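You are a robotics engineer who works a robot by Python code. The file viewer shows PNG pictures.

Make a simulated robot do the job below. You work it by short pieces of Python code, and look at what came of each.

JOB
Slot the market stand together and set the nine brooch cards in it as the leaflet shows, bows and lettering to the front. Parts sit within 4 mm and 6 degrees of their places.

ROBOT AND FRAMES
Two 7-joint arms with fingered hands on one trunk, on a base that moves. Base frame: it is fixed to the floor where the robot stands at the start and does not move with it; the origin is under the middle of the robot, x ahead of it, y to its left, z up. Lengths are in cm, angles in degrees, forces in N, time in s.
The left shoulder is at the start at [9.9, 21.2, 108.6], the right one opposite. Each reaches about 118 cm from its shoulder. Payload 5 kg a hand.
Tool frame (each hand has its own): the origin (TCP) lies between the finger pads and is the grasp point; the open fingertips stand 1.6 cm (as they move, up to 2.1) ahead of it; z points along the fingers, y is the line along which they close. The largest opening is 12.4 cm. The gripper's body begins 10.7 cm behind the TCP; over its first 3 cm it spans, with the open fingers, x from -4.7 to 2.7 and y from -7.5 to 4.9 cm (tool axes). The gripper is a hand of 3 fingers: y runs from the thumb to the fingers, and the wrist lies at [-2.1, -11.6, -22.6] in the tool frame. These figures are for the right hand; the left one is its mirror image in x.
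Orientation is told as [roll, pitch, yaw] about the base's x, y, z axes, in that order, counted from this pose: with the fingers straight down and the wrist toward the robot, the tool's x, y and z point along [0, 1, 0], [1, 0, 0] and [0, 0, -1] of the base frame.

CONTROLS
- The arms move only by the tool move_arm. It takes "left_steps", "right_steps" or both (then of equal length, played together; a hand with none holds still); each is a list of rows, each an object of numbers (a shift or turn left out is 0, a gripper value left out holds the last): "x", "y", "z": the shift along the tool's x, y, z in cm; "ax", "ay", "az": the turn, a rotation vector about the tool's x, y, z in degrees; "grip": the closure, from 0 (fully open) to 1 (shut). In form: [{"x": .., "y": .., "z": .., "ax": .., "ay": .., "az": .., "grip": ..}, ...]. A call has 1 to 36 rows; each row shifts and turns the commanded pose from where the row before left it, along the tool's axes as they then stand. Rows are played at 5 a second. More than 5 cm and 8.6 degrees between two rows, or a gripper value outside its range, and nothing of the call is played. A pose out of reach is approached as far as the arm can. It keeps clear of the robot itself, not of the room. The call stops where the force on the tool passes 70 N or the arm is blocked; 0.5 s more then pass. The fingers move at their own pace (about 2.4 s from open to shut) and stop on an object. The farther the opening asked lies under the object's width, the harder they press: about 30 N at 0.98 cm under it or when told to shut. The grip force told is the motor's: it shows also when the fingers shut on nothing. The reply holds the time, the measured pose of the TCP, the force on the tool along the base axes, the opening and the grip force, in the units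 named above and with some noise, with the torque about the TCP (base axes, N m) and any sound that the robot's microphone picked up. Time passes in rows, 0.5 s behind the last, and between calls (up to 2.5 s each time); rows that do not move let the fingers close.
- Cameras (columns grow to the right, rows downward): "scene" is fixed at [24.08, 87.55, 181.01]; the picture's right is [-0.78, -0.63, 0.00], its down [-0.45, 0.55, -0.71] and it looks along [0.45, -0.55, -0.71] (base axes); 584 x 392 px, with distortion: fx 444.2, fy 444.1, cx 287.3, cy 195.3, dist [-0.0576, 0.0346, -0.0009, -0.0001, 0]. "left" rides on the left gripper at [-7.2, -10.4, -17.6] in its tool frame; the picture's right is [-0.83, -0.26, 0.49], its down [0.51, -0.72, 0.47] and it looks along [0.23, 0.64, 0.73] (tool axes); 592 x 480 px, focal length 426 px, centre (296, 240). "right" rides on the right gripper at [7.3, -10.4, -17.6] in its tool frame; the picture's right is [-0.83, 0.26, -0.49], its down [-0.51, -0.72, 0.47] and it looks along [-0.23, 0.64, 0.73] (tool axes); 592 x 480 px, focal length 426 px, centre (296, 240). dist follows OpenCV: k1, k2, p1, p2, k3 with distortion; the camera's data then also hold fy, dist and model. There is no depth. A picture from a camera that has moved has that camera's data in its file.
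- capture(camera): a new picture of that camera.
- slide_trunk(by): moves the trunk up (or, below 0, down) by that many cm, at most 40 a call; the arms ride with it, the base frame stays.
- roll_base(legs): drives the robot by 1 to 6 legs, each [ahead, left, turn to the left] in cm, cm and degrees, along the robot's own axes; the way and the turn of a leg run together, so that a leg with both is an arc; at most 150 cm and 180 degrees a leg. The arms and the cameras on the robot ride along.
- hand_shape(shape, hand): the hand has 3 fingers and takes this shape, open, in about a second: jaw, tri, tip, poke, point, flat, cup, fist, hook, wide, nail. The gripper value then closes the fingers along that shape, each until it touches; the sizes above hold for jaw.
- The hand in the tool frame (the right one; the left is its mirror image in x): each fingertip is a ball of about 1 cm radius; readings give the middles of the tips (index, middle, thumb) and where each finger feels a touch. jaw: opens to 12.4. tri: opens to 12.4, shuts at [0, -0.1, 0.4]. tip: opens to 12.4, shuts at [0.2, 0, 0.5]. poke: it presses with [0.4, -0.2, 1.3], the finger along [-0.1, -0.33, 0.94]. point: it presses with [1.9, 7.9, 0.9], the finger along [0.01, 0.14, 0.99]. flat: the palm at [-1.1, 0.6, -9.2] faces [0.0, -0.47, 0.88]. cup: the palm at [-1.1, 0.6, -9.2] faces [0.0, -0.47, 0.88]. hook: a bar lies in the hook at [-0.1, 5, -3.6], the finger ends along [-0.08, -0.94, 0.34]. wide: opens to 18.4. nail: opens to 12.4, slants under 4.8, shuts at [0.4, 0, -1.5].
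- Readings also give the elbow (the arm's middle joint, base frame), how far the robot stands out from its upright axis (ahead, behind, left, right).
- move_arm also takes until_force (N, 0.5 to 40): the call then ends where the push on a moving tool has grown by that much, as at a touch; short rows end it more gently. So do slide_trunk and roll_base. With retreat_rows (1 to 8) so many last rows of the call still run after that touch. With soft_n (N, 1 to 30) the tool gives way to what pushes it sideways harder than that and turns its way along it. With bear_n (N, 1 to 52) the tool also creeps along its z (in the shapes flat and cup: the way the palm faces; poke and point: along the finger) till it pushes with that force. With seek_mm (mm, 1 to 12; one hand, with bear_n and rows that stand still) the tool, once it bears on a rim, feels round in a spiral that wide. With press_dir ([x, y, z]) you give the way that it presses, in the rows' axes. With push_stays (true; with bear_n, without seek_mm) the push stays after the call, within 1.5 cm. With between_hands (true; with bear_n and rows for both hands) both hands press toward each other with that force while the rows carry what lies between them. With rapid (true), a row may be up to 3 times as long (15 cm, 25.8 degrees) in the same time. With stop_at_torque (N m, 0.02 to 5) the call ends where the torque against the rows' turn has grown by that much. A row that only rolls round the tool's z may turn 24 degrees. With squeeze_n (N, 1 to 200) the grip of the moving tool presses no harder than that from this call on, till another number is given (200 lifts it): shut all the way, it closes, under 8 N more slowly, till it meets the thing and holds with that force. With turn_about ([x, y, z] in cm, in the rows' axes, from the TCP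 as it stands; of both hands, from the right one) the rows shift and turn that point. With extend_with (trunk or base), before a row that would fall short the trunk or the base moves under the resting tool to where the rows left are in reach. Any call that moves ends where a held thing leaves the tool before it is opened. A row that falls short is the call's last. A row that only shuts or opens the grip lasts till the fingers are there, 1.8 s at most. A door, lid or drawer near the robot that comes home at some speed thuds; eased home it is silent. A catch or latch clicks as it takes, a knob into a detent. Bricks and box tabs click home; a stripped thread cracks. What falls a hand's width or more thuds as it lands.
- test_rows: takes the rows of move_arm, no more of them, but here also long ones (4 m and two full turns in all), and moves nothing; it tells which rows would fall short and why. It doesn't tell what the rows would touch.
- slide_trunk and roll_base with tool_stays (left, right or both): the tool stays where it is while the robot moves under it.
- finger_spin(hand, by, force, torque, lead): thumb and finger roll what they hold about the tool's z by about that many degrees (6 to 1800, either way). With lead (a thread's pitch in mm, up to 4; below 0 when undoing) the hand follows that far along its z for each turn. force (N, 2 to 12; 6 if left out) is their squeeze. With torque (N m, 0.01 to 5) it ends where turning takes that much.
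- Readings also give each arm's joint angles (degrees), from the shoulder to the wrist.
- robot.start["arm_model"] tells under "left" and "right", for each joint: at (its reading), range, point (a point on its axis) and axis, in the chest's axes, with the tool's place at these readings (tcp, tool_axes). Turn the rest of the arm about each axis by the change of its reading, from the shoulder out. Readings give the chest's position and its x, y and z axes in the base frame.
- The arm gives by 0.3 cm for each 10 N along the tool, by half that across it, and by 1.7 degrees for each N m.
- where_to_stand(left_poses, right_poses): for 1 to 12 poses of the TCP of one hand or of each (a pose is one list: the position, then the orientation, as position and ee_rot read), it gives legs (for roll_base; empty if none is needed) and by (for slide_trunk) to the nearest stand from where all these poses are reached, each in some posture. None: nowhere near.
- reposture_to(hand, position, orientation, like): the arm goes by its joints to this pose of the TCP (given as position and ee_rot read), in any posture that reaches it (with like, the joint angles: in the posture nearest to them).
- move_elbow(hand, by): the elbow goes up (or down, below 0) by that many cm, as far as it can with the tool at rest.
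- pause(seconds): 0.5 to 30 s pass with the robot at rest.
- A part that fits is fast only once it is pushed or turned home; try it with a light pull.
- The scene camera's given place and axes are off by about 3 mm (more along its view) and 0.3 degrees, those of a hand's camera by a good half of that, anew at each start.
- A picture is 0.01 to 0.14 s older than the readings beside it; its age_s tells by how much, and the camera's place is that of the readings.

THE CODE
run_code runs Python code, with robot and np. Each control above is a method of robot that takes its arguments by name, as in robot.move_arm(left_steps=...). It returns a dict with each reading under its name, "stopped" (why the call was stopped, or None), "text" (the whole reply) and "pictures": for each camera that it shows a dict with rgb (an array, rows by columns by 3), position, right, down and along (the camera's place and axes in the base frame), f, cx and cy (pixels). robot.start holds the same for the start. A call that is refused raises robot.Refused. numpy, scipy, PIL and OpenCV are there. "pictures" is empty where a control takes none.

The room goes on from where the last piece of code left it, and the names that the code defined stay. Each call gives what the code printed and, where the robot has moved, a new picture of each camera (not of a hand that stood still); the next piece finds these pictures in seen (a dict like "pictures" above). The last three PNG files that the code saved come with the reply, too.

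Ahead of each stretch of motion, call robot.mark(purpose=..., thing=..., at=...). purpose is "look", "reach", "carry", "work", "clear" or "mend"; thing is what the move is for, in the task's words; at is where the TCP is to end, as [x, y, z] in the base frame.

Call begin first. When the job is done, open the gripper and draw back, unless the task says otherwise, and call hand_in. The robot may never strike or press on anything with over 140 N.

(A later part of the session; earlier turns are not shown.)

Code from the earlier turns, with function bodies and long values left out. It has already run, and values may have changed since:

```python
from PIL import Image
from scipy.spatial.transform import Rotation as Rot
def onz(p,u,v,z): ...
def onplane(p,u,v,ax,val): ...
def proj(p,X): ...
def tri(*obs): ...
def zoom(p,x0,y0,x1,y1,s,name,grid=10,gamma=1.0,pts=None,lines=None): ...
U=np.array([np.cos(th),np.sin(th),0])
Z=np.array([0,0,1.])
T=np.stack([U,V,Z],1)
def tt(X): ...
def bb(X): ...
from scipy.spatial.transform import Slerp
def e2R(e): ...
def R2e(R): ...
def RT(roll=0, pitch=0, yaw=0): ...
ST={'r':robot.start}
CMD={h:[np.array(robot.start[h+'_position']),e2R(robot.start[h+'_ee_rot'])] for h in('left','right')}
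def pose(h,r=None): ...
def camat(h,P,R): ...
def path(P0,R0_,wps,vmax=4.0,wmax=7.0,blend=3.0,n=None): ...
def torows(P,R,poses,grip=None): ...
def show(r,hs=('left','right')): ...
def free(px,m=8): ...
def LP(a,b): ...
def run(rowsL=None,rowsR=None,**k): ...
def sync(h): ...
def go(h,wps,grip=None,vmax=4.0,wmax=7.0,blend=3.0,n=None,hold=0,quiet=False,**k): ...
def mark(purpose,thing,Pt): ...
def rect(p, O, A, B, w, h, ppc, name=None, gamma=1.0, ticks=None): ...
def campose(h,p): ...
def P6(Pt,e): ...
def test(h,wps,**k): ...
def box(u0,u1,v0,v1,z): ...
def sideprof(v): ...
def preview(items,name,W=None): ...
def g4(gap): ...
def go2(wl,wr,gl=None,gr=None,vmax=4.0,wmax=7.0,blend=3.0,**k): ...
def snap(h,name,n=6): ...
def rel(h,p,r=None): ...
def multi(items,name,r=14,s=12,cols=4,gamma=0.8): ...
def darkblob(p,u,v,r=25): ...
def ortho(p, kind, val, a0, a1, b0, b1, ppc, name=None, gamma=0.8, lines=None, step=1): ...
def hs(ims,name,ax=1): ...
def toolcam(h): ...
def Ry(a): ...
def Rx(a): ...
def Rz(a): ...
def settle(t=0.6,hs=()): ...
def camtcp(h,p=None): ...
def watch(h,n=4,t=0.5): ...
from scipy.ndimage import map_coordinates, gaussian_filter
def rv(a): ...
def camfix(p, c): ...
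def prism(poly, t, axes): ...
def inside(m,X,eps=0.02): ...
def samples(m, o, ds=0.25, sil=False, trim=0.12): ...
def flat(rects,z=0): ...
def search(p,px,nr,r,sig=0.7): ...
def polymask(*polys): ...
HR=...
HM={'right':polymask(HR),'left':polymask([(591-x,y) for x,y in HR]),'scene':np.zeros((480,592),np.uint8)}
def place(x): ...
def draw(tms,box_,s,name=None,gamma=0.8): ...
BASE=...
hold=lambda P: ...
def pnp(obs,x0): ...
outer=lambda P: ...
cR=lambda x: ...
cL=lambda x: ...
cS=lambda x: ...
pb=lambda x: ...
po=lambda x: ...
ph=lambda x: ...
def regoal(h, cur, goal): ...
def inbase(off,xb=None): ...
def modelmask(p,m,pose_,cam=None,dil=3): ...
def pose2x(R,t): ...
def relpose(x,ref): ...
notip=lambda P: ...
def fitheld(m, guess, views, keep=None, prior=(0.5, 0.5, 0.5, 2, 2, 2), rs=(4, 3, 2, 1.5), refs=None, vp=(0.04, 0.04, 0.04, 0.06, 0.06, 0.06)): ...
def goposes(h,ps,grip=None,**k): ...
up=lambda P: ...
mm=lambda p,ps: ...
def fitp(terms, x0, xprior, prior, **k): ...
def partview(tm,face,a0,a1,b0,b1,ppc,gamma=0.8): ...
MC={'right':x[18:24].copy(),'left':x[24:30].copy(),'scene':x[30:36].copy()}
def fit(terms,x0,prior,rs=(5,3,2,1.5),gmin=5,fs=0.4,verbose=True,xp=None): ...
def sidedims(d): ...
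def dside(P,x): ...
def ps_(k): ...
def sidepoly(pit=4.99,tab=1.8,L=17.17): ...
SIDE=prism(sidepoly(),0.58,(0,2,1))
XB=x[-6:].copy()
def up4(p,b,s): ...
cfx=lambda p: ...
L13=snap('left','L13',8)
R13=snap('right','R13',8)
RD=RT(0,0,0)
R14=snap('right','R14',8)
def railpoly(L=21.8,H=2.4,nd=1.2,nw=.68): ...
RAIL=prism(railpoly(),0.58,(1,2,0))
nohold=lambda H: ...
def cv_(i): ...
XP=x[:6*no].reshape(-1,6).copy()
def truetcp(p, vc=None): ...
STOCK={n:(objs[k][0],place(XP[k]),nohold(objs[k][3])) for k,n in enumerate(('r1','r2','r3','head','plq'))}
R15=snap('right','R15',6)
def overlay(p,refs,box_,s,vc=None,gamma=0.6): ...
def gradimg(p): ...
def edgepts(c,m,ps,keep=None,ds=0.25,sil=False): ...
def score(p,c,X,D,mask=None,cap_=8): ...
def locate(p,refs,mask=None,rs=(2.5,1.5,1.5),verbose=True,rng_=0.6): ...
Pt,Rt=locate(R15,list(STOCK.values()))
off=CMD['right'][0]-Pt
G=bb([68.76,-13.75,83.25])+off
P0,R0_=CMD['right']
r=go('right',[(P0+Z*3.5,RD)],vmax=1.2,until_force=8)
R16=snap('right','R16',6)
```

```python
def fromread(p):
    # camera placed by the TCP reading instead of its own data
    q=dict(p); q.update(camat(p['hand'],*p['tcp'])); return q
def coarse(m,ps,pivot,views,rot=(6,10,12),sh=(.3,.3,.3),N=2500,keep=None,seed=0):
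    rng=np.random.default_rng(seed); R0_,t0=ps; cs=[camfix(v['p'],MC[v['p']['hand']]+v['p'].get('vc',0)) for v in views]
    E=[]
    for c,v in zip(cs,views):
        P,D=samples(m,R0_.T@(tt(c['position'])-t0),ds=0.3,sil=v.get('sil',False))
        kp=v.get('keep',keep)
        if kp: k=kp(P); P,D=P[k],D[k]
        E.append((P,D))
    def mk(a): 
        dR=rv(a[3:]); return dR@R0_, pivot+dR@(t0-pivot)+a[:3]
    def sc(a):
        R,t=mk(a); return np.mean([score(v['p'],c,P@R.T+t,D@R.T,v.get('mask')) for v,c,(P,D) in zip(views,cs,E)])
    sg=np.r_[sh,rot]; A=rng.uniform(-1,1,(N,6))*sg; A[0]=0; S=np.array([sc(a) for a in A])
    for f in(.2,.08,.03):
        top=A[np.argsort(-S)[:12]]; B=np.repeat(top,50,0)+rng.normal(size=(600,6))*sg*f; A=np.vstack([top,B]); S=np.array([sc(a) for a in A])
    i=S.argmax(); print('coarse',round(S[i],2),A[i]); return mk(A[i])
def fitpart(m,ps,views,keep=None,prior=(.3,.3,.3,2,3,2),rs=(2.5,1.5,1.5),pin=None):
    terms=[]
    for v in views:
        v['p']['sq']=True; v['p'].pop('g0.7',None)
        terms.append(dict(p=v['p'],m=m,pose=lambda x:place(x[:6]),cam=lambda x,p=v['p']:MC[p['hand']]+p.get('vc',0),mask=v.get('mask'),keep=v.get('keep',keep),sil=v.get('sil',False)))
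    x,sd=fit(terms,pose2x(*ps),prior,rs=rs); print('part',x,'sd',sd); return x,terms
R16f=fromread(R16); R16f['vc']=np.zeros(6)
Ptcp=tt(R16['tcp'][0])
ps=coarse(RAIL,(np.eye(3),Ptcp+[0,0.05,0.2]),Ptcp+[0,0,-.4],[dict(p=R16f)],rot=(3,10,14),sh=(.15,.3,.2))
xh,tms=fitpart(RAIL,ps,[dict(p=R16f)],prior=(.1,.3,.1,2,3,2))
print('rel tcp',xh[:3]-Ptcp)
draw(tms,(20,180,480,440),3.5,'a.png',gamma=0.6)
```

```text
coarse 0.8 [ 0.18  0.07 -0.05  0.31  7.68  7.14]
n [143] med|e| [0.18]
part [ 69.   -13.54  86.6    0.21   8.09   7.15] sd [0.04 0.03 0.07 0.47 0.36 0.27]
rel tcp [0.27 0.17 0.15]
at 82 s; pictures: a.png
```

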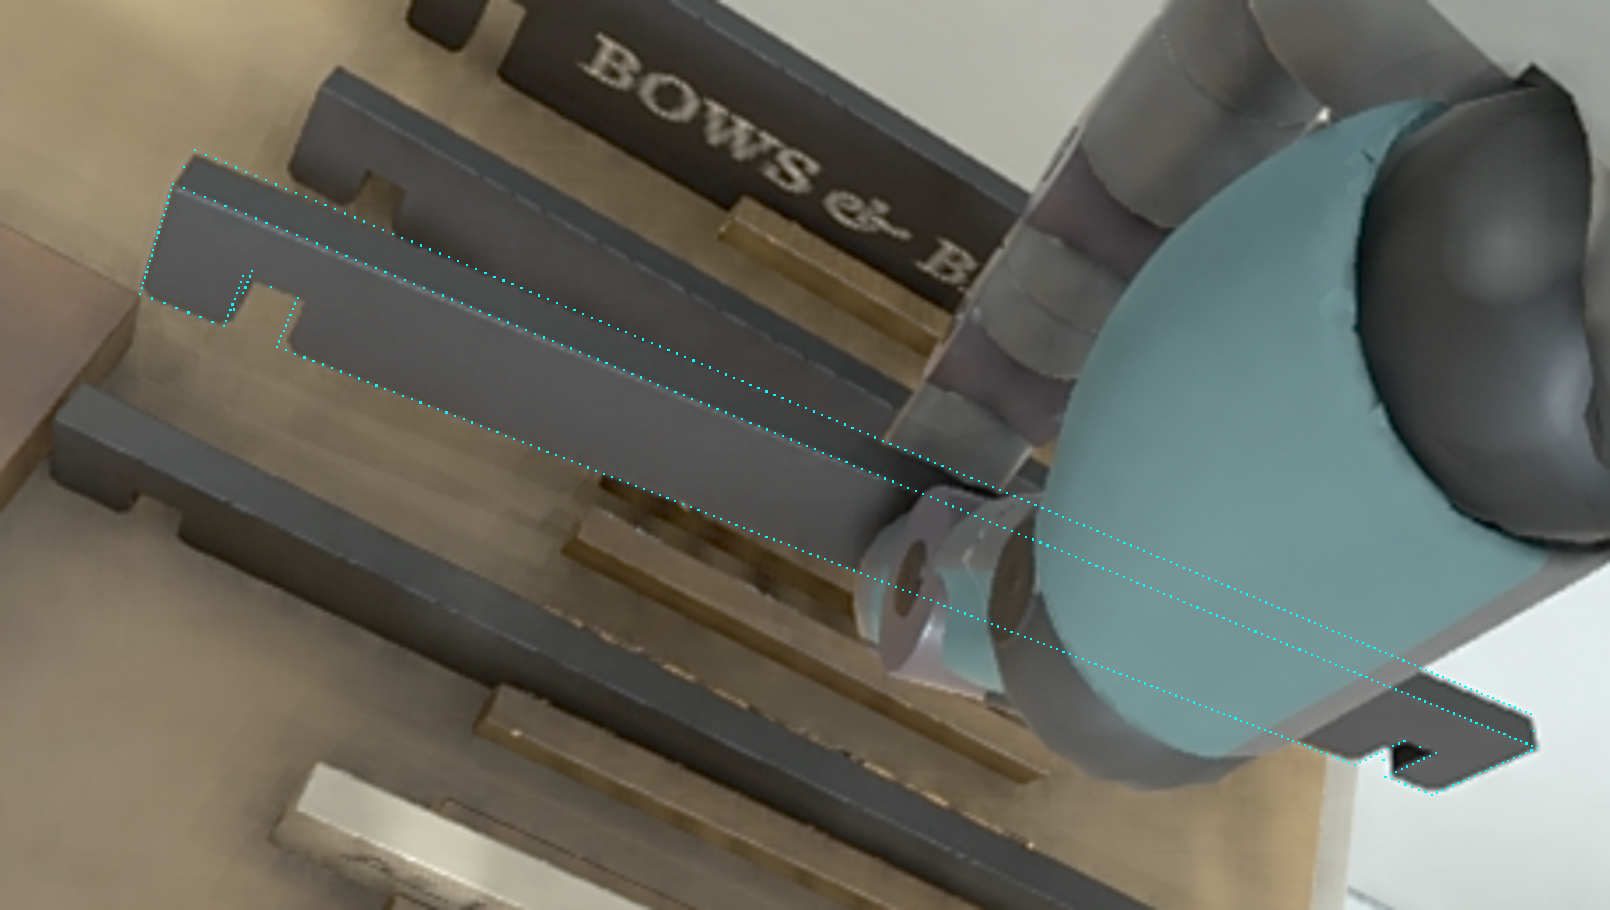

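```python
seatR=inbase([-2.93,-9.5,0.0]); seatL=inbase([-2.93,9.5,0.0])
HLs=[(591-a,b) for a,b in HR]
L13['hm']=polymask(HLs,[(270,370),(345,378),(352,430),(280,462),(220,462),(190,430)])
for p in(R13,L13):
    m_=mm(p,seatR)|mm(p,seatL); locate(p,[(BASE,place(XB),None)],mask=m_,rng_=0.3)
res=[]
for seat,mR,mL in((seatR,None,mm(L13,seatL)),(seatL,mm(R13,seatR),None)):
    vs=[dict(p=R13,mask=mR),dict(p=L13,mask=mL)]
    ps=coarse(SIDE,seat,seat[1]+[8,0,0],vs,rot=(2,.4,.4),sh=(.1,.1,.1),N=600,keep=up)
    xs,tms=fitpart(SIDE,ps,vs,keep=up,prior=(.1,.1,.1,1,.3,.3),rs=(1.5,1.5)); print('rel',relpose(xs,seat)); res.append(xs)
XS1,XS2=res
```

```text
n [259] med|e| [0.2]
score 0.94 vc [-0.05  0.06  0.1   0.09 -0.07  0.05] true [ 60.96 -13.21 100.52] [ 0.19  0.55 58.16] reading [ 60.89 -13.05 100.45]
n [272] med|e| [0.23]
score 0.95 vc [0. 0. 0. 0. 0. 0.] true [59.97 37.56 96.83] [ -0.41   0.09 -84.2 ] reading [59.92 37.56 96.87]
coarse 0.83 [-0.04  0.09 -0.01  0.66  0.21 -0.05]
n [431, 369] med|e| [0.24, 0.4]
part [49.72  0.55 82.78  0.37  0.05  0.24] sd [0.01 0.02 0.01 0.09 0.06 0.1 ]
rel (array([ 0.01,  0.  , -0.03]), array([0.48, 0.13, 0.26]))
coarse 0.8 [-0.03 -0.05 -0.04  0.05  0.08 -0.3 ]
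n [289, 307] med|e| [0.41, 0.32]
part [49.68 19.54 82.78  0.15  0.14 -0.27] sd [0.01 0.02 0.01 0.19 0.06 0.18]
rel (array([-0.04, -0.01,  0.01]), array([ 0.27,  0.22, -0.24]))
at 82 s; pictures: none, as the robot has not moved
```

```python
sync('right'); P0,R0_=CMD['right']
goal=inbase([-1.93,0,2.98+2.4+0.5]); P1,R1_=regoal('right',place(xh),goal); print(tt(P1),R2e(T.T@R1_))
def mid(Ra,Rb,t): return Slerp([0,1],Rot.from_matrix([Ra,Rb]))([t]).as_matrix()[0]
w=[(bb([66,-14,91.5]),mid(R0_,R1_,.3)),(bb([51.5,-13.5,91.5]),R1_),(bb([50.3,6,91]),R1_),(P1+Z*1.2,R1_),(P1,R1_)]
test('right',w)
r=go('right',w,vmax=3.0,blend=2.5)
settle(0.7,('right',)); print(ST['r']['right_fingertips'])
R17=snap('right','R17',6); L17=snap('left','L17',6); L17['hm']=L13['hm']; L17['vc']=L13['vc']
```

```text
[50.44  9.92 88.48] [ 0.42 -7.87 -7.4 ]
14 every row is in reach
t 85.7 stopped None
  right T [50.45  9.96 88.44] eT [ 0.1 -8.2 -7.3] F [-0.28  0.65  0.4 ] M [ 0.01 -0.01  0.05] gap 0.23 gf 12.4 q [38.6, 26.1, -59.2, 128.1, -12.2, -110.1, 76.9]
  > right_touch: [[0.29, 0.16, 0.46], -, [0.09, -0.27, 0.41]]
  > right joints allow a turn about the tool's z of: [70.0, -310.0]
   err T [ 0.01  0.04 -0.04] [-0.36 -0.29  0.05]
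t 86.4 stopped None
  right T [50.44  9.98 88.45] eT [ 0.2 -8.2 -7.3] F [0.  0.  0.2] M [ 0.03 -0.02  0.  ] gap 0.23 gf 11.4 q [38.5, 26.2, -59.2, 128.2, -12.2, -110.1, 77.0]
  > right_touch: [[0.3, 0.24, 0.42], -, [0.09, -0.29, 0.36]]
[[0.35, 0.98, 0.45], [-1.35, -0.31, -7.22], [-0.03, -1.1, 0.28]]
at 86 s; pictures: scene, right
```

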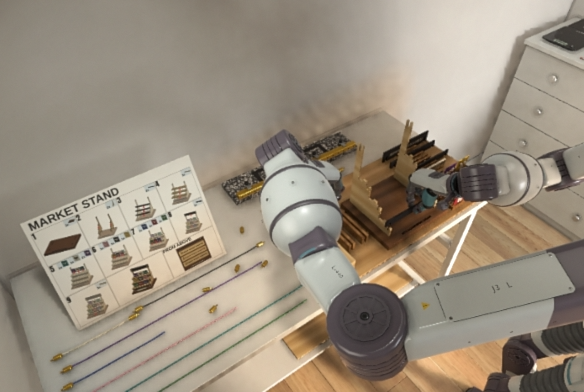

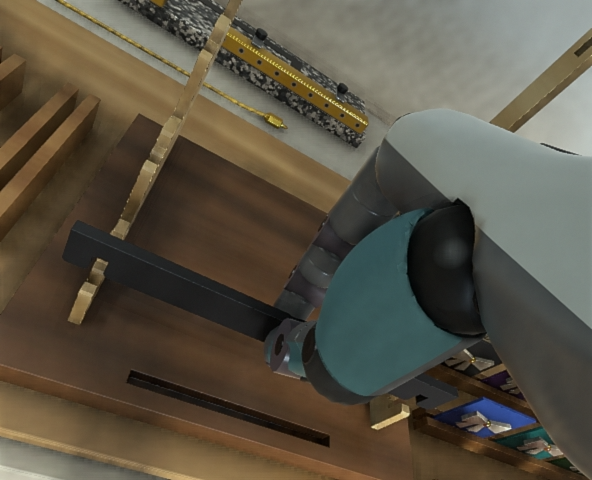

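```python
def mmod(p,m,ps,d=3): return modelmask(p,m,ps,MC[p['hand']]+p.get('vc',0),d)
STAND=[(BASE,place(XB),None),(SIDE,place(XS1),up),(SIDE,place(XS2),up)]
def occl(p,refs,extra=None):
    # per-reference masks: what nearer solid references hide
    c=tt(p['position']); out=[]
    cen=[ps[1]+ps[0]@np.mean([e[0] for e in m['E']],0) for m,ps,k in refs]
    M=[mmod(p,m,ps,2) if 'poly' in m else None for m,ps,k in refs]
    for i,(m,ps,k) in enumerate(refs):
        a=np.zeros((480,592),np.uint8) if extra is None else extra.copy()
        for j in range(len(refs)):
            if j!=i and M[j] is not None and (M[i] is None or np.linalg.norm(cen[j]-c)<np.linalg.norm(cen[i]-c)): a|=M[j]
        out.append(a)
    return out
def locate(p,refs,mask=None,rs=(2.5,1.5,1.5),verbose=True,rng_=0.5):
    p['sq']=True; p.pop('g0.7',None); p.pop('vc',None); c0=camfix(p,MC[p['hand']]); E=[edgepts(c0,m,ps,k) for m,ps,k in refs]; X=np.vstack([e[0] for e in E]); D=np.vstack([e[1] for e in E])
    best=max(((score(p,camfix(p,MC[p['hand']]+np.array([a,b,c,0,0,0])),X,D,mask),a,b,c) for a in np.arange(-rng_,rng_+.01,.1) for b in np.arange(-rng_,rng_+.01,.1) for c in(-.25,0,.25)))
    p['vc']=np.array([*best[1:],0,0,0]); ms=occl(p,refs,mask)
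    terms=[dict(p=p,m=m,pose=lambda x,ps=ps:ps,cam=lambda x:MC[p['hand']]+x,keep=k,mask=mk) for (m,ps,k),mk in zip(refs,ms)]
    x,sd=fit(terms,p['vc'],[.2,.2,.2,.15,.15,.15],rs=rs,verbose=verbose,xp=[0]*6); p['vc']=x; P,R=truetcp(p,x)
    print('score',round(best[0],2),'vc',x,'true',tt(P),R2e(T.T@R),'true-reading',tt(P-p['tcp'][0])); return P,R
def inhand(p,x):   # part pose (table) -> camera axes
    c=camfix(p,MC[p['hand']]+p.get('vc',0)); M=T.T@np.stack([c[k] for k in('right','down','along')],1); R,t=place(x); return M.T@R,M.T@(t-tt(c['position']))
def fromhand(p,ih):
    c=camfix(p,MC[p['hand']]+p.get('vc',0)); M=T.T@np.stack([c[k] for k in('right','down','along')],1); return Rot.from_matrix(M@ih[0]).as_matrix(),M@ih[1]+tt(c['position'])
IH=inhand(R16f,xh)
locate(R17,STAND,mask=mmod(R17,RAIL,fromhand(R17,IH),6))
g0=fromhand(R17,IH); print('pred',relpose(pose2x(*g0),inbase([-1.93,0,2.98])))
Image.fromarray(overlay(L17,[(RAIL,g0,None)]+STAND[1:],(200,0,500,240),5,L17['vc'])).save('b.png')
xh,tms=fitpart(RAIL,g0,[dict(p=R17)],prior=(.1,.1,.1,1,2,1)); print('rel',relpose(xh,inbase([-1.93,0,2.98])))
Image.fromarray(overlay(R17,[(RAIL,place(xh),None)]+STAND,(40,100,480,460),3.5,R17['vc'])).save('a.png')
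```

```text
n [284, 97, 226] med|e| [0.38, 0.25, 0.41]
score 0.77 vc [ 0.13 -0.12  0.08 -0.32 -0.04  0.05] true [50.39 10.01 88.63] [ 0.35 -7.87 -7.53] true-reading [-0.05  0.02  0.18]
pred (array([-0.05,  0.09,  3.04]), array([-0.07,  0.01, -0.14]))
n [155] med|e| [0.2]
part [50.59 10.16 88.82  0.21 -2.17 -1.  ] sd [0.04 0.03 0.05 0.38 0.37 0.27]
rel (array([-0.12,  0.1 ,  3.06]), array([ 0.32, -2.09, -0.97]))
at 86 s; pictures: b.png, a.png
```

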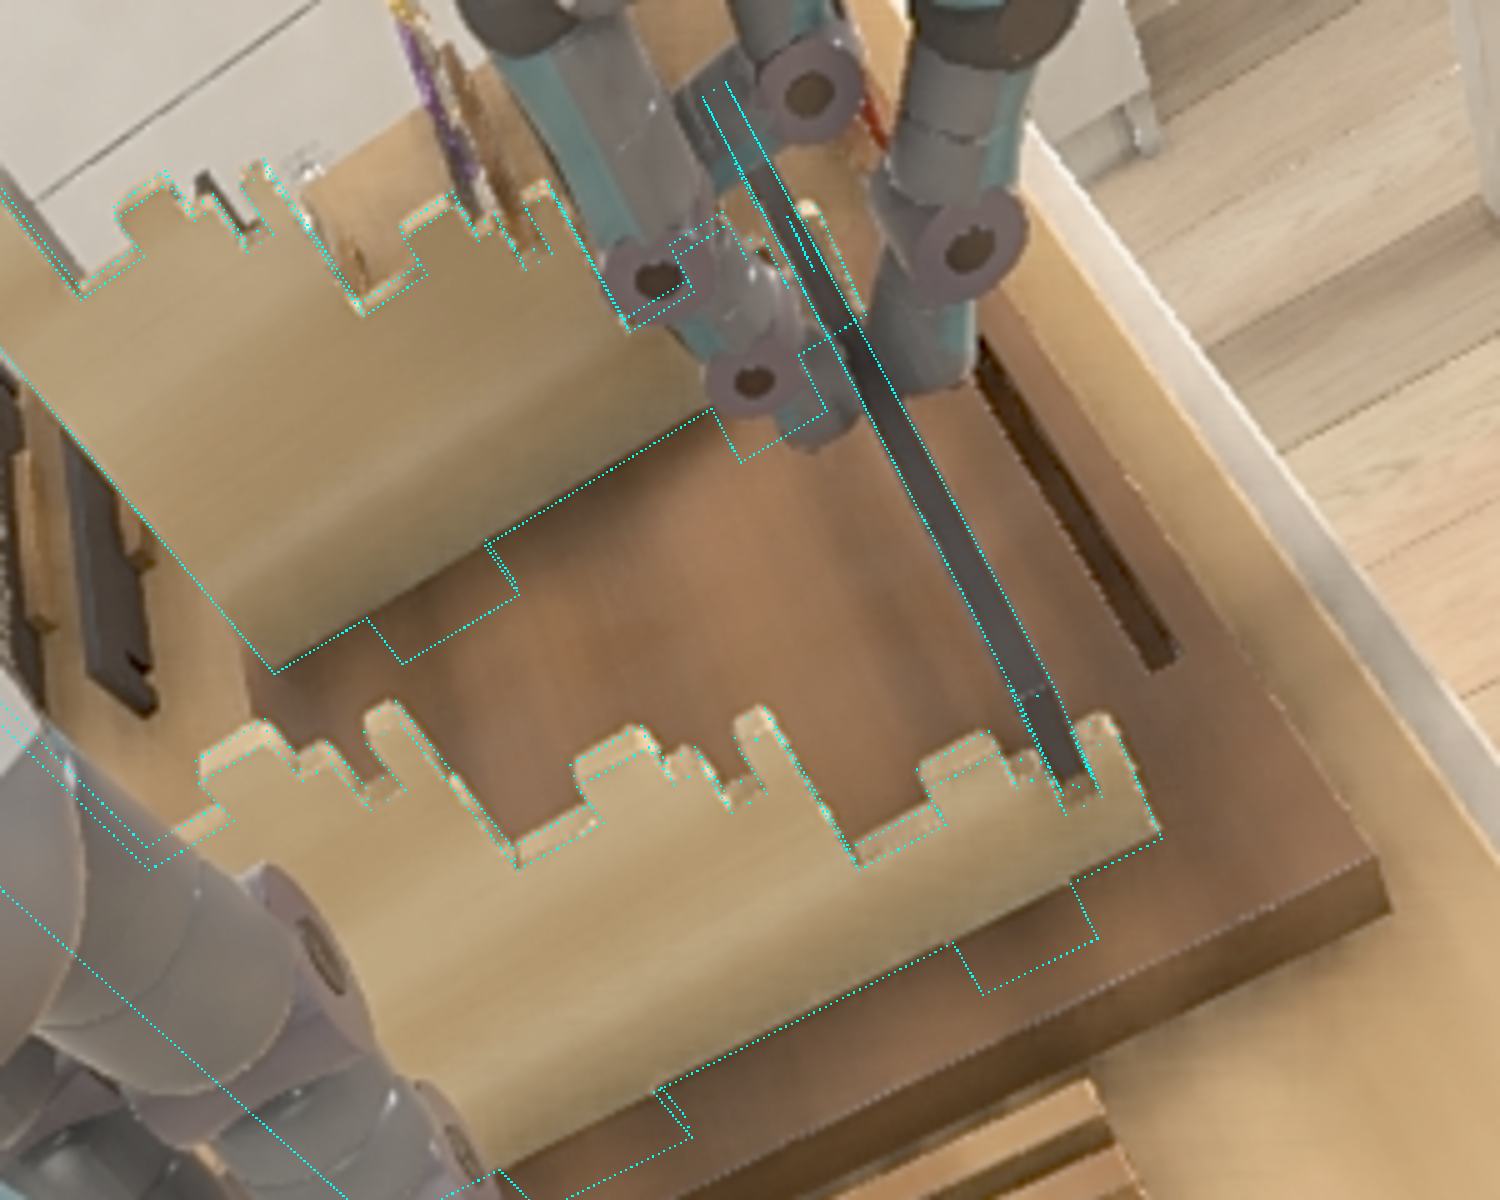

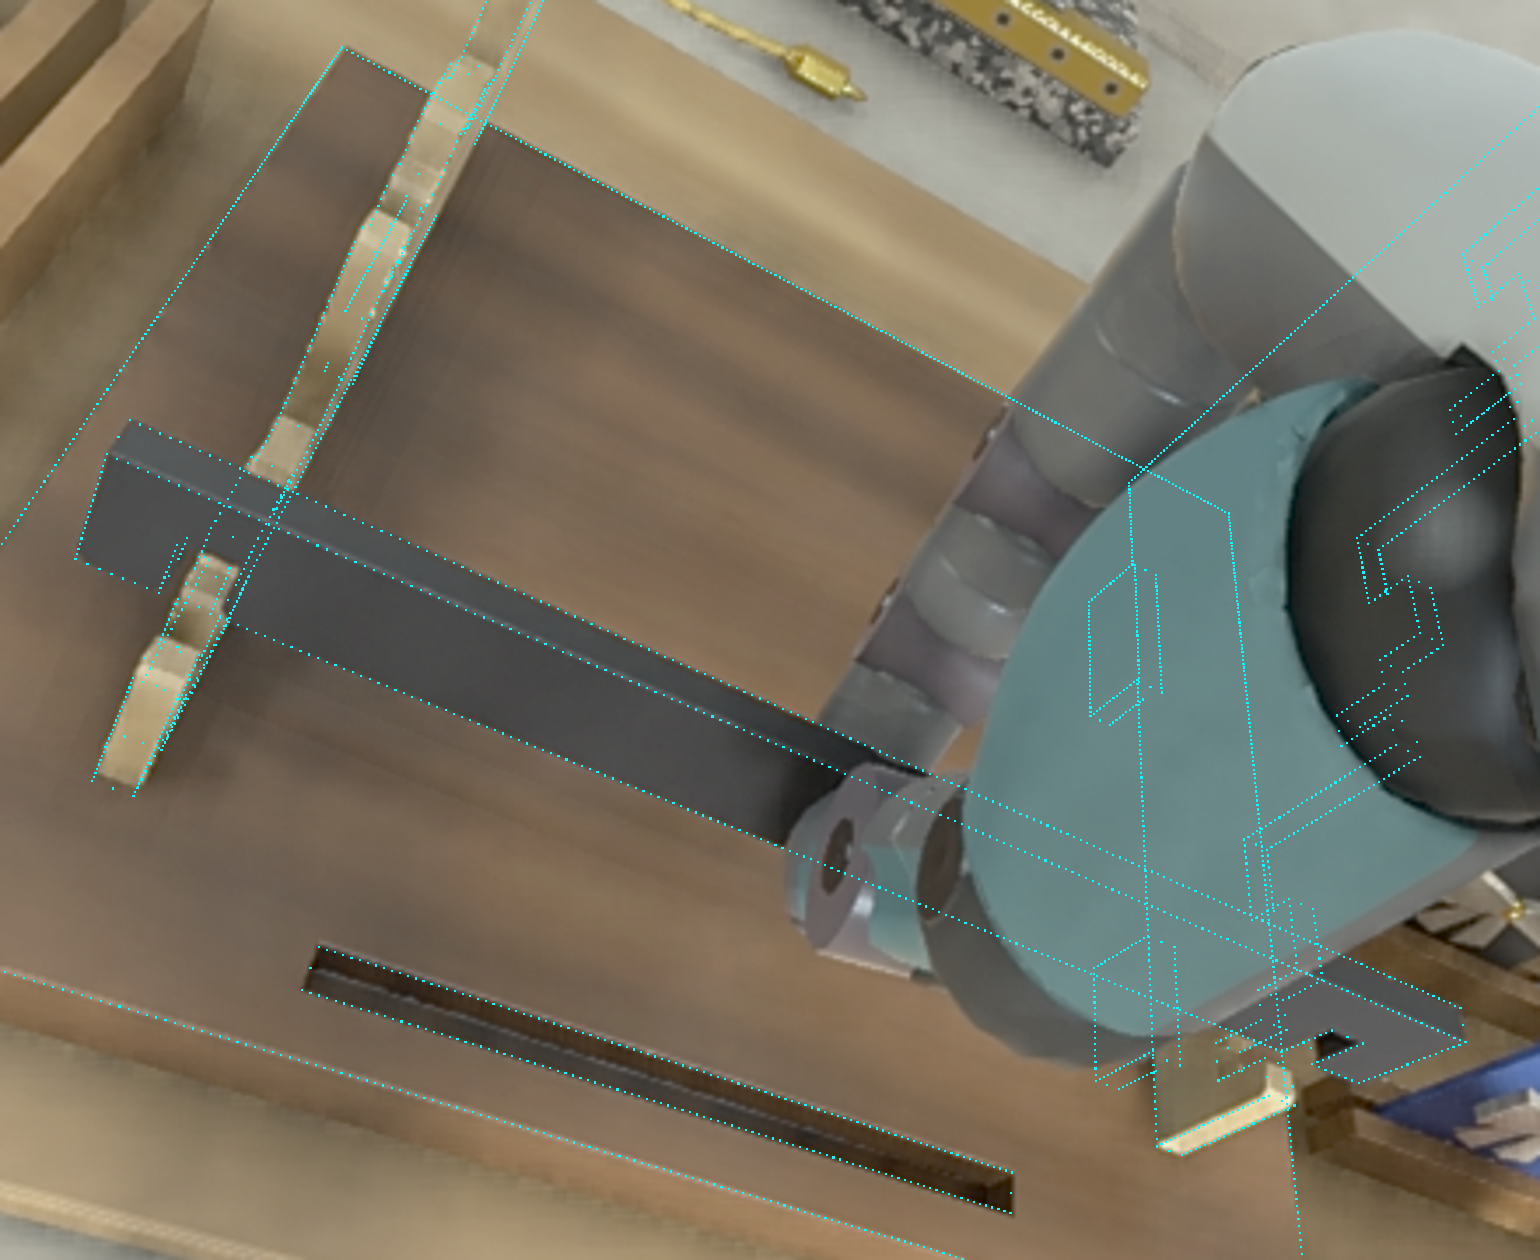

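```python
xh,tms=fitpart(RAIL,g0,[dict(p=R17),dict(p=L17,keep=lambda P:(np.abs(P[:,1]-0.3)>1.8)&(P[:,1]>-6))],prior=(.2,.2,.2,1,2,1)); seat=inbase([-1.93,0,2.98]); print('rel',relpose(xh,seat))
def insert(h,x,seatf,z0,z1=-0.25,step=0.3,uf=6,corr_rot=True):
    sync(h); Pa,Ra=regoal(h,place(x),seatf(z0)); Pb,Rb=regoal(h,place(x),seatf(z1)); n=int(np.ceil(abs(z0-z1)/step))
    ps=[(Pa,Ra)]+[(Pa+(Pb-Pa)*k/n,Ra) for k in range(1,n+1)]
    zs=tt(regoal(h,place(x),seatf(0))[0]); r=goposes(h,ps,until_force=uf); r=settle(0.5,(h,)); print('TCP - seated',tt(pose(h)[0])-zs); return r
d,a=relpose(xh,seat)
if abs(d[0])<0.4 and abs(d[1])<0.4 and abs(a[2])<2:
    insert('right',xh,lambda z:inbase([-1.93,0,2.98+z]),2.7)
    R18=snap('right','R18',6); L18=snap('left','L18',6)
    hs([up4(R18,(40,190,280,400),4),up4(L18,(310,0,460,210),4.5)],'a.png')
```

```text
n [141, 130] med|e| [0.26, 0.14]
part [50.63 10.13 88.79  0.83 -1.76 -0.49] sd [0.01 0.01 0.02 0.13 0.31 0.07]
rel (array([-0.08,  0.07,  3.02]), array([ 0.95, -1.68, -0.46]))
t 89.1 stopped None
  right T [50.76  9.95 85.36] eT [-0.9 -6.5 -6.6] F [ 0.44 -0.09  4.3 ] M [0.01 0.   0.  ] gap 0.24 gf 12.0 q [37.8, 26.6, -59.5, 125.4, -10.9, -107.4, 77.4]
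  > right_touch: [[0.37, 0.3, 0.41], -, [0.07, -0.33, 0.42]]
  > right joints allow a turn about the tool's z of: [70.0, -300.0]
t 89.6 stopped None
  right T [50.76  9.95 85.37] eT [-0.9 -6.5 -6.6] F [0.54 0.67 4.4 ] M [-0.01  0.02  0.01] gap 0.24 gf 12.0 q [37.8, 26.6, -59.5, 125.4, -10.9, -107.4, 77.4]
  > right_touch: [[0.26, 0.27, 0.46], -, [0.15, -0.32, 0.4]]
TCP - seated [ 0.23  0.05 -0.06]
at 90 s; pictures: scene, right, a.png
```

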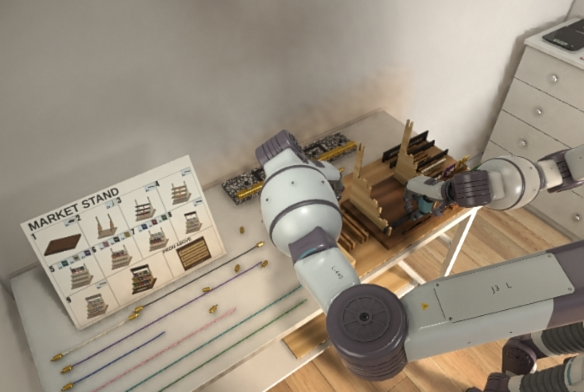

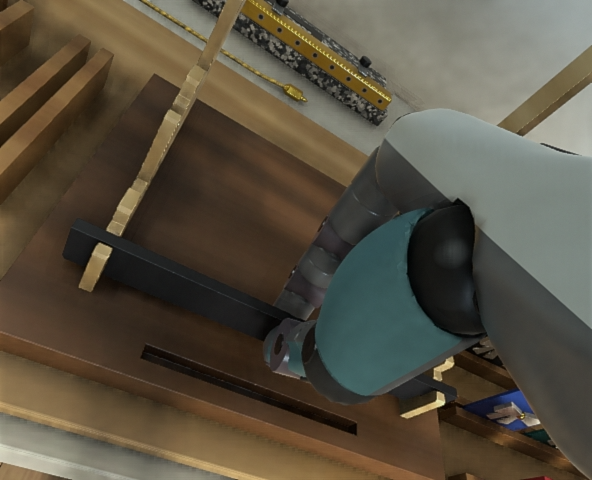

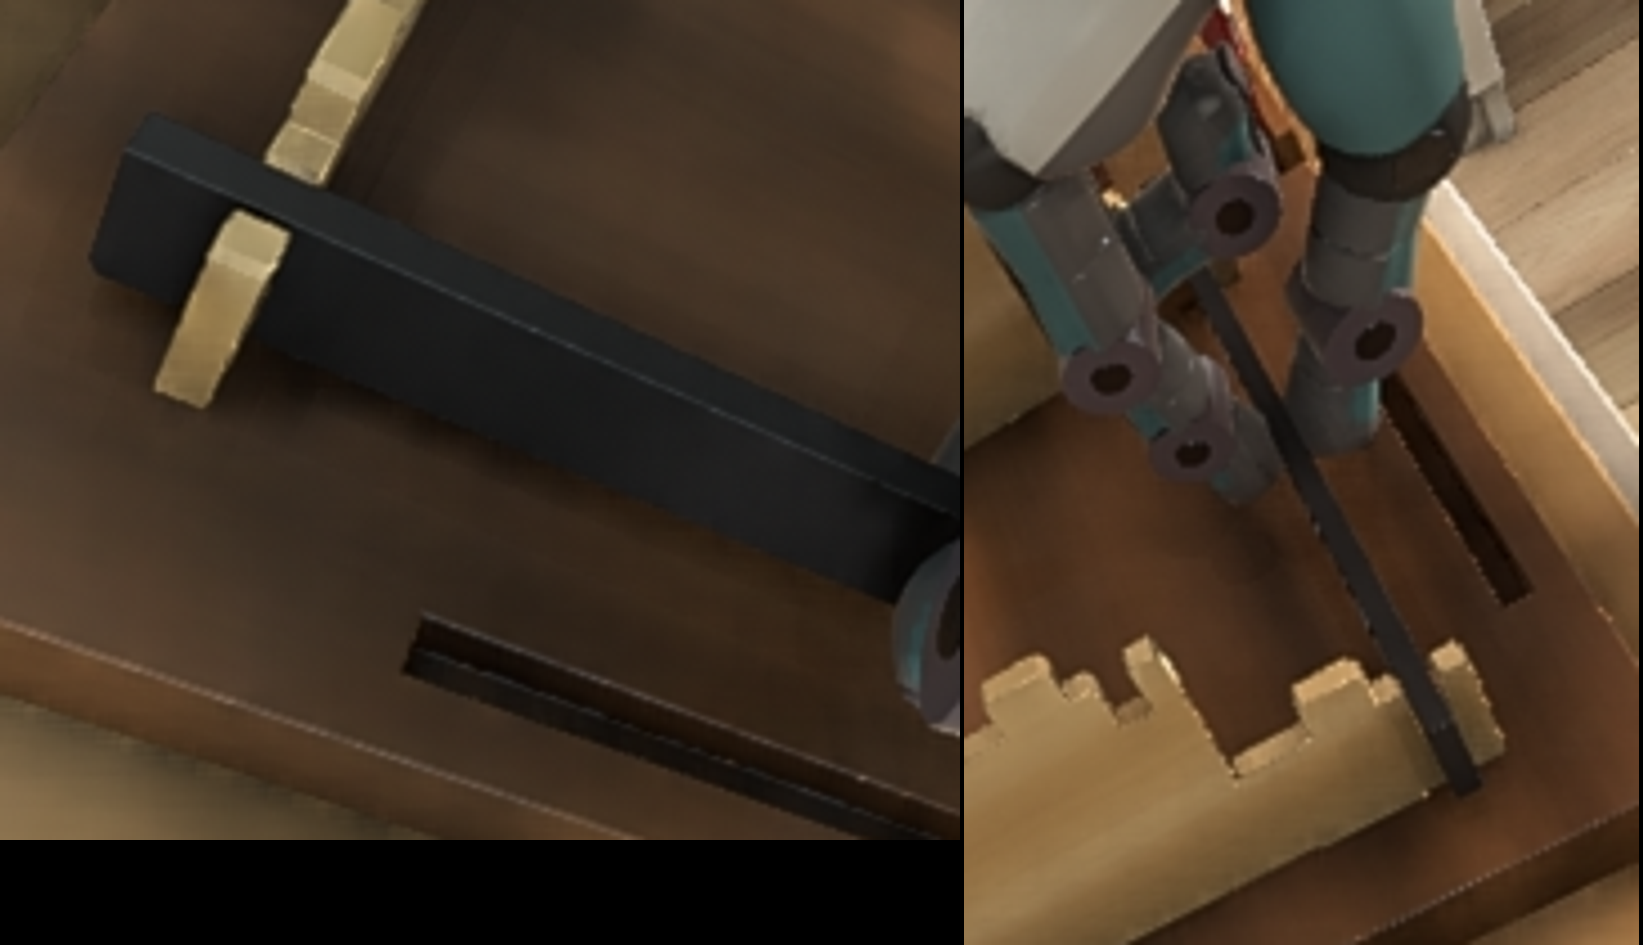

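```python
L18['hm']=L13['hm']; L18['vc']=L13['vc']
locate(R18,STAND,mask=mmod(R18,RAIL,fromhand(R18,IH),6))
xs,tms=fitpart(RAIL,seat,[dict(p=R18,keep=lambda P:np.abs(np.abs(P[:,1])-9.5)>0.5),dict(p=L18,keep=lambda P:(np.abs(P[:,1]-0.3)>1.8)&(P[:,1]>-4))],prior=(.2,.2,.2,1,2,1)); print('rel',relpose(xs,seat))
hs([overlay(R18,[(RAIL,place(xs),None)],(50,200,150,300),7,R18['vc']),overlay(R18,[(RAIL,place(xs),None)],(380,340,480,440),7,R18['vc'])],'a.png')
```

```text
n [277, 66, 139] med|e| [0.27, 0.28, 0.53]
score 0.78 vc [ 0.16 -0.08 -0.01 -0.25 -0.09 -0.17] true [50.55  9.93 85.6 ] [-0.95 -6.23 -6.65] true-reading [-0.21 -0.02  0.23]
n [120, 110] med|e| [0.24, 0.16]
part [50.81 10.09 85.72  0.11 -0.82  0.02] sd [0.01 0.01 0.02 0.17 0.36 0.09]
rel (array([ 0.1 ,  0.04, -0.05]), array([ 0.22, -0.74,  0.05]))
at 90 s; pictures: a.png
```

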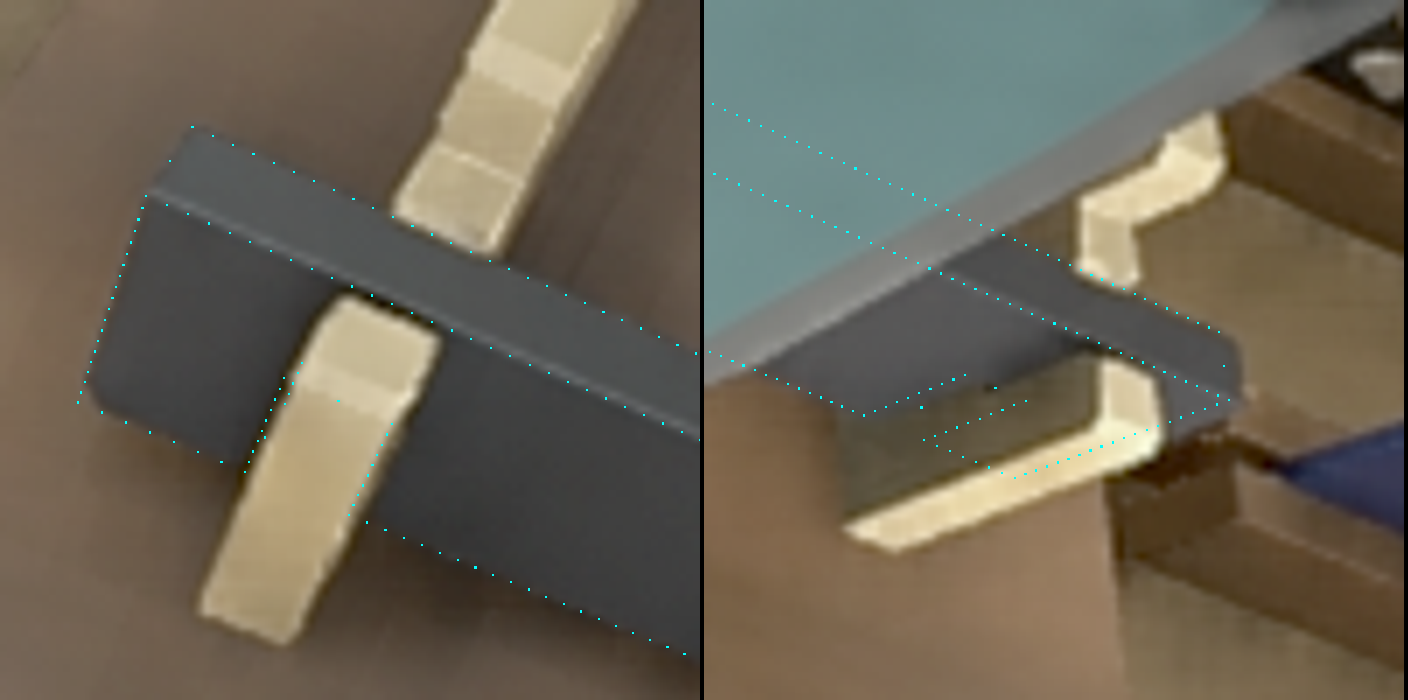

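```python
STAND.append((RAIL,inbase([-1.87,0,2.95]),None)); del STOCK['r2']
RG=RT(0,-7,-7)
mark('clear','first rail',[51,10,92.5])
r=robot.move_arm(right_steps=[{'grip':g4(1.2)}]); show(r,('right',)); sync('right'); P0,R0_=CMD['right']
ROFF=bb([0.15,0.05,-0.1])
mark('reach','second rail',[71.7,-13.7,83.3])
G=bb([71.68,-13.72,85.4])+ROFF
w=[(P0+Z*7.5,RG),(bb([52,-7,93]),RG),(G+Z*4.5,RG),(G,RG)]
r=go('right',w,vmax=3.5,blend=3)
settle(0.6,('right',)); print(ST['r']['right_fingertips'])
R19=snap('right','R19',5); Pt,Rt=locate(R19,list(STOCK.values()))
```

```text
t 91.5 stopped None
  right T [50.75  9.93 85.37] eT [-1.  -6.4 -6.6] F [-0.02 -1.77  0.5 ] M [ 0.02 -0.01  0.02] gap 1.25 gf 0.0 q [37.8, 26.6, -59.5, 125.4, -10.9, -107.6, 77.3]
  > right joints allow a turn about the tool's z of: [70.0, -300.0]
t 95.3 stopped None
  right T [ 71.73 -13.75  84.98] eT [ 0.1 -6.9 -7.2] F [-0.58 -0.16  0.3 ] M [-0.    0.01  0.02] gap 1.29 gf 0.0 q [35.1, 50.9, -38.0, 114.3, 11.3, -76.3, 68.8]
  > right joints allow a turn about the tool's z of: [130.0, -240.0]
   err T [-0.1  -0.08 -0.32] [ 0.11  0.09 -0.19]
t 95.9 stopped None
  right T [ 71.7  -13.72  84.97] eT [ 0.1 -7.  -7.2] F [-0.03  0.1  -0.1 ] M [0.01 0.03 0.  ] gap 1.29 gf 0.0 q [35.0, 50.9, -38.0, 114.3, 11.2, -76.3, 68.9]
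[[0.35, 1.54, 0.52], [-1.28, -0.38, -5.63], [0.02, -1.7, 0.3]]
n [121, 53, 128, 0] med|e| [0.12, 0.89, 0.29, None]
score 0.66 vc [ 0.04  0.13 -0.08  0.06  0.03 -0.05] true [ 71.52 -13.81  85.14] [ 0.27 -7.01 -7.23] true-reading [-0.18 -0.09  0.17]
at 96 s; pictures: scene, right
```

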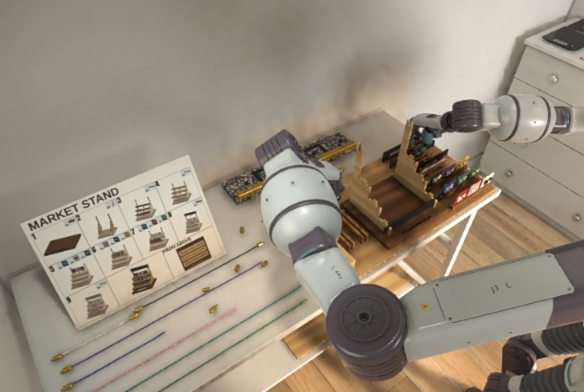

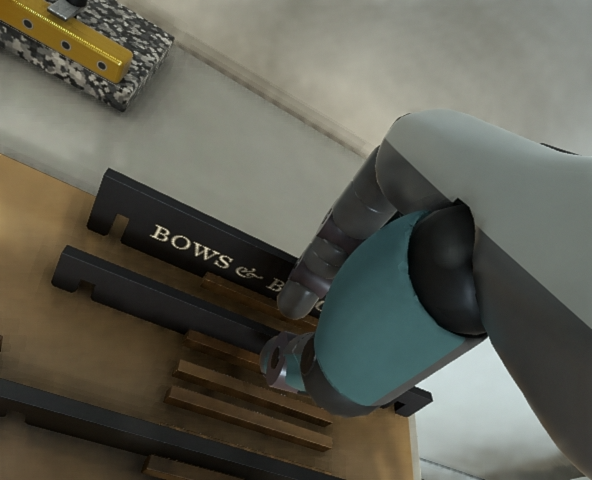

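```python
xs,tms=fitpart(RAIL,STOCK['r3'][1],[dict(p=R19)],keep=STOCK['r3'][2],prior=(.3,.2,.03,.1,4,.5),rs=(4,2.5,1.5)); print(XP[2])
Image.fromarray(overlay(R19,list(STOCK.values()),(0,150,460,480),3.3,R19['vc'])).save('a.png')
```

```text
n [137] med|e| [0.29]
part [ 71.94 -13.56  83.4   -0.     7.09   0.09] sd [0.02 0.01 0.02 0.09 0.43 0.08]
[ 71.66 -13.58  83.4    0.    -1.87   0.09]
at 96 s; pictures: a.png
```

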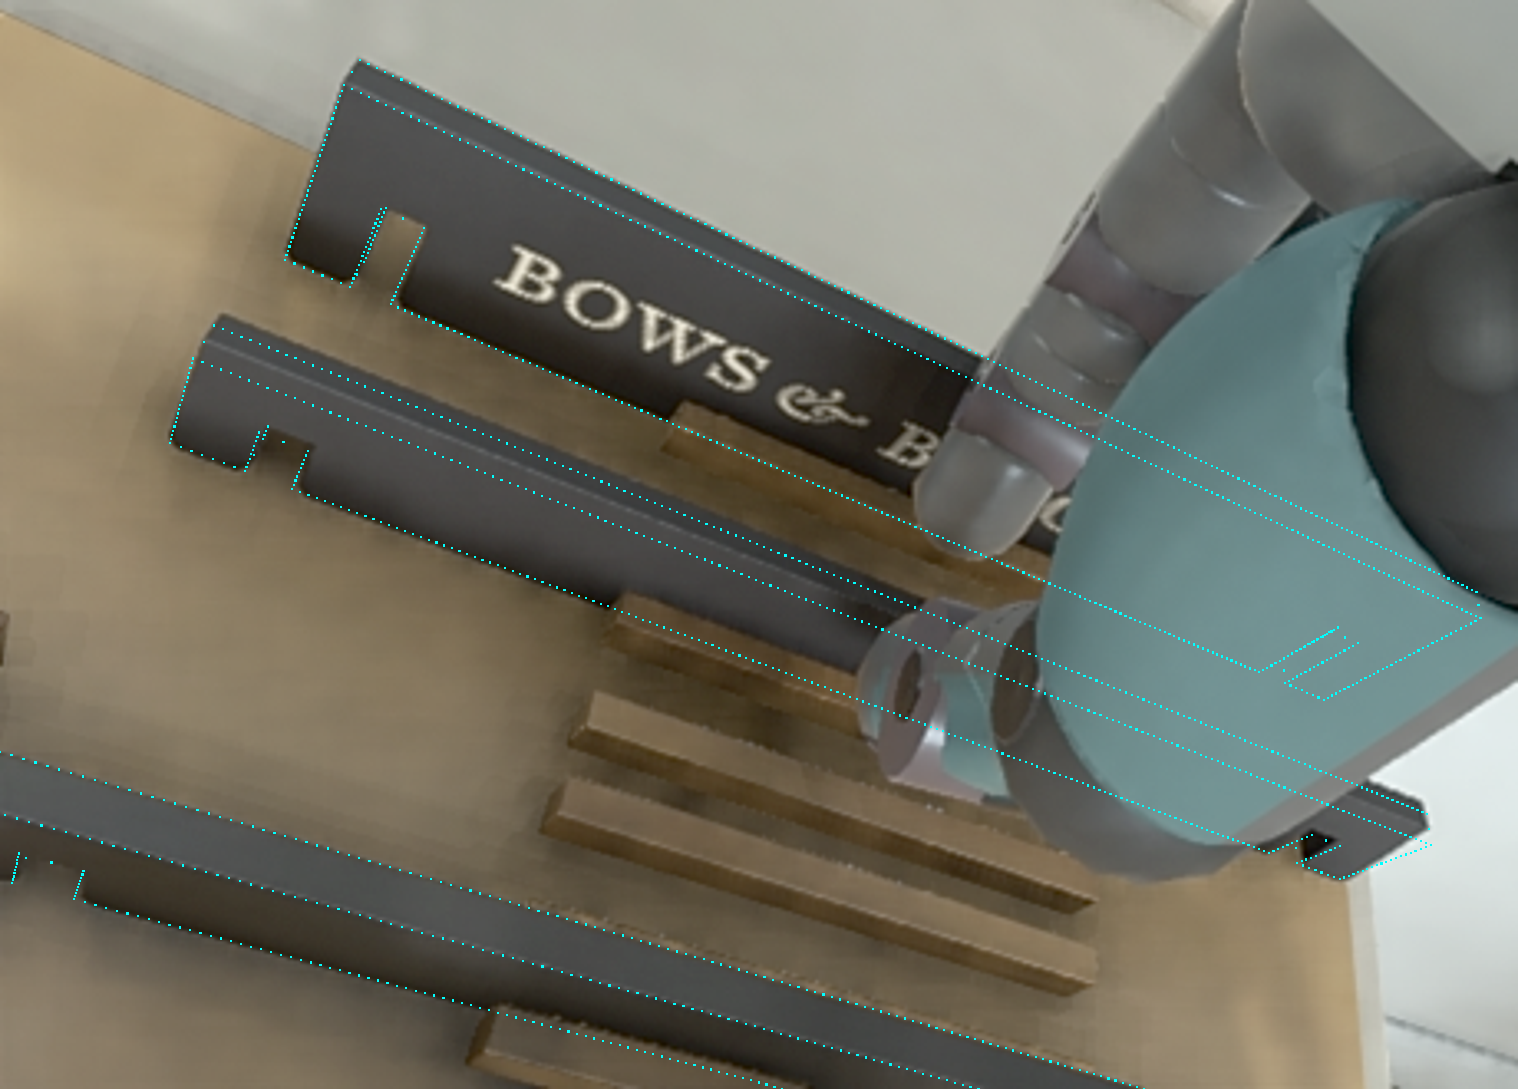

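```python
def grasp(h,Pt,Gt,R,sq,uf=4,vmax=0.7):
    sync(h); off=CMD[h][0]-Pt; G=bb(Gt)+off
    r=go(h,[(G,R)],vmax=vmax,until_force=uf)
    if r['stopped']: return False
    r=robot.move_arm(**{h+'_steps':[{'grip':1.0}]},squeeze_n=sq); r=settle(0.5,(h,)); print(r[h+'_fingertips']); return True
ok=grasp('right',Pt,[71.8,-13.72,83.25],RG,12)
if ok:
    sync('right'); P0,R0_=CMD['right']
    mark('carry','second rail',[55.7,10.05,89.5])
    r=go('right',[(P0+Z*3.8-U*0.2,RG)],vmax=1.2,until_force=8)
    settle(0.5,('right',)); print(ST['r']['right_fingertips'])
    R20=snap('right','R20',5); R20f=fromread(R20); R20f['vc']=np.zeros(6); Ptcp=tt(R20['tcp'][0])
    ps=coarse(RAIL,(np.eye(3),Ptcp+[0.1,0.1,0.2]),Ptcp+[0,0,-.4],[dict(p=R20f)],rot=(3,10,8),sh=(.2,.3,.2),N=1500)
    xh,tms=fitpart(RAIL,ps,[dict(p=R20f)],prior=(.1,.3,.1,2,3,2)); print('rel tcp',xh[:3]-Ptcp); IH=inhand(R20f,xh)
    draw(tms,(20,180,480,440),3,'a.png',gamma=0.6)
```

```text
t 97.6 stopped None
  right T [ 71.93 -13.56  83.22] eT [ 0.2 -7.1 -6.9] F [0.77 0.22 1.5 ] M [-0.06  0.02  0.02] gap 1.3 gf 0.0 q [34.8, 50.3, -39.4, 112.6, 10.0, -74.4, 69.5]
  > right_touch: [-, -, [0.42, -2.18, 1.21]]
  > right joints allow a turn about the tool's z of: [60.0, -240.0]
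   err T [-0.05  0.08  0.14] [ 0.18 -0.12  0.12]
t 99.5 stopped None
  right T [ 71.76 -13.56  83.28] eT [ 0.1 -7.1 -6.7] F [-1.74  0.66  0.9 ] M [-0.01  0.04 -0.03] gap 0.06 gf 12.2 q [34.8, 50.4, -39.4, 112.7, 10.2, -74.3, 69.3]
  > right_touch: [[0.31, 0.17, 0.41], -, [0.05, -0.52, 0.46]]
[[0.3, 0.92, 0.47], [-1.34, -0.41, -6.93], [0.01, -1.18, 0.28]]
t 101.6 stopped None
  right T [ 71.62 -13.55  87.04] eT [-0.1 -6.9 -7.1] F [-0.19 -0.05  0.4 ] M [0. 0. 0.] gap 0.05 gf 12.1 q [36.3, 51.2, -37.8, 115.7, 12.6, -78.5, 68.1]
  > right_touch: [[0.19, 0.15, 0.48], -, [0.08, -0.31, 0.43]]
  > right joints allow a turn about the tool's z of: [50.0, -240.0]
   err T [ 0.06  0.01 -0.04] [-0.09  0.11 -0.11]
t 102.2 stopped None
  right T [ 71.63 -13.56  87.03] eT [-0.1 -6.9 -7.1] F [-0.01  0.41  0.9 ] M [-0.01  0.06  0.01] gap 0.05 gf 11.7 q [36.4, 51.2, -37.8, 115.7, 12.7, -78.5, 68.1]
  > right_touch: [[0.16, 0.16, 0.53], -, [0.05, -0.33, 0.4]]
[[0.3, 0.92, 0.47], [-1.29, -0.36, -7.02], [0.06, -1.06, 0.3]]
coarse 0.83 [-0.01 -0.18  0.1   0.96 -0.84  1.78]
n [154] med|e| [0.17]
part [ 71.73 -13.62  87.31   0.84  -0.29   1.69] sd [0.05 0.03 0.06 0.43 0.35 0.27]
rel tcp [ 0.09 -0.06  0.28]
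at 102 s; pictures: scene, right, a.png
```

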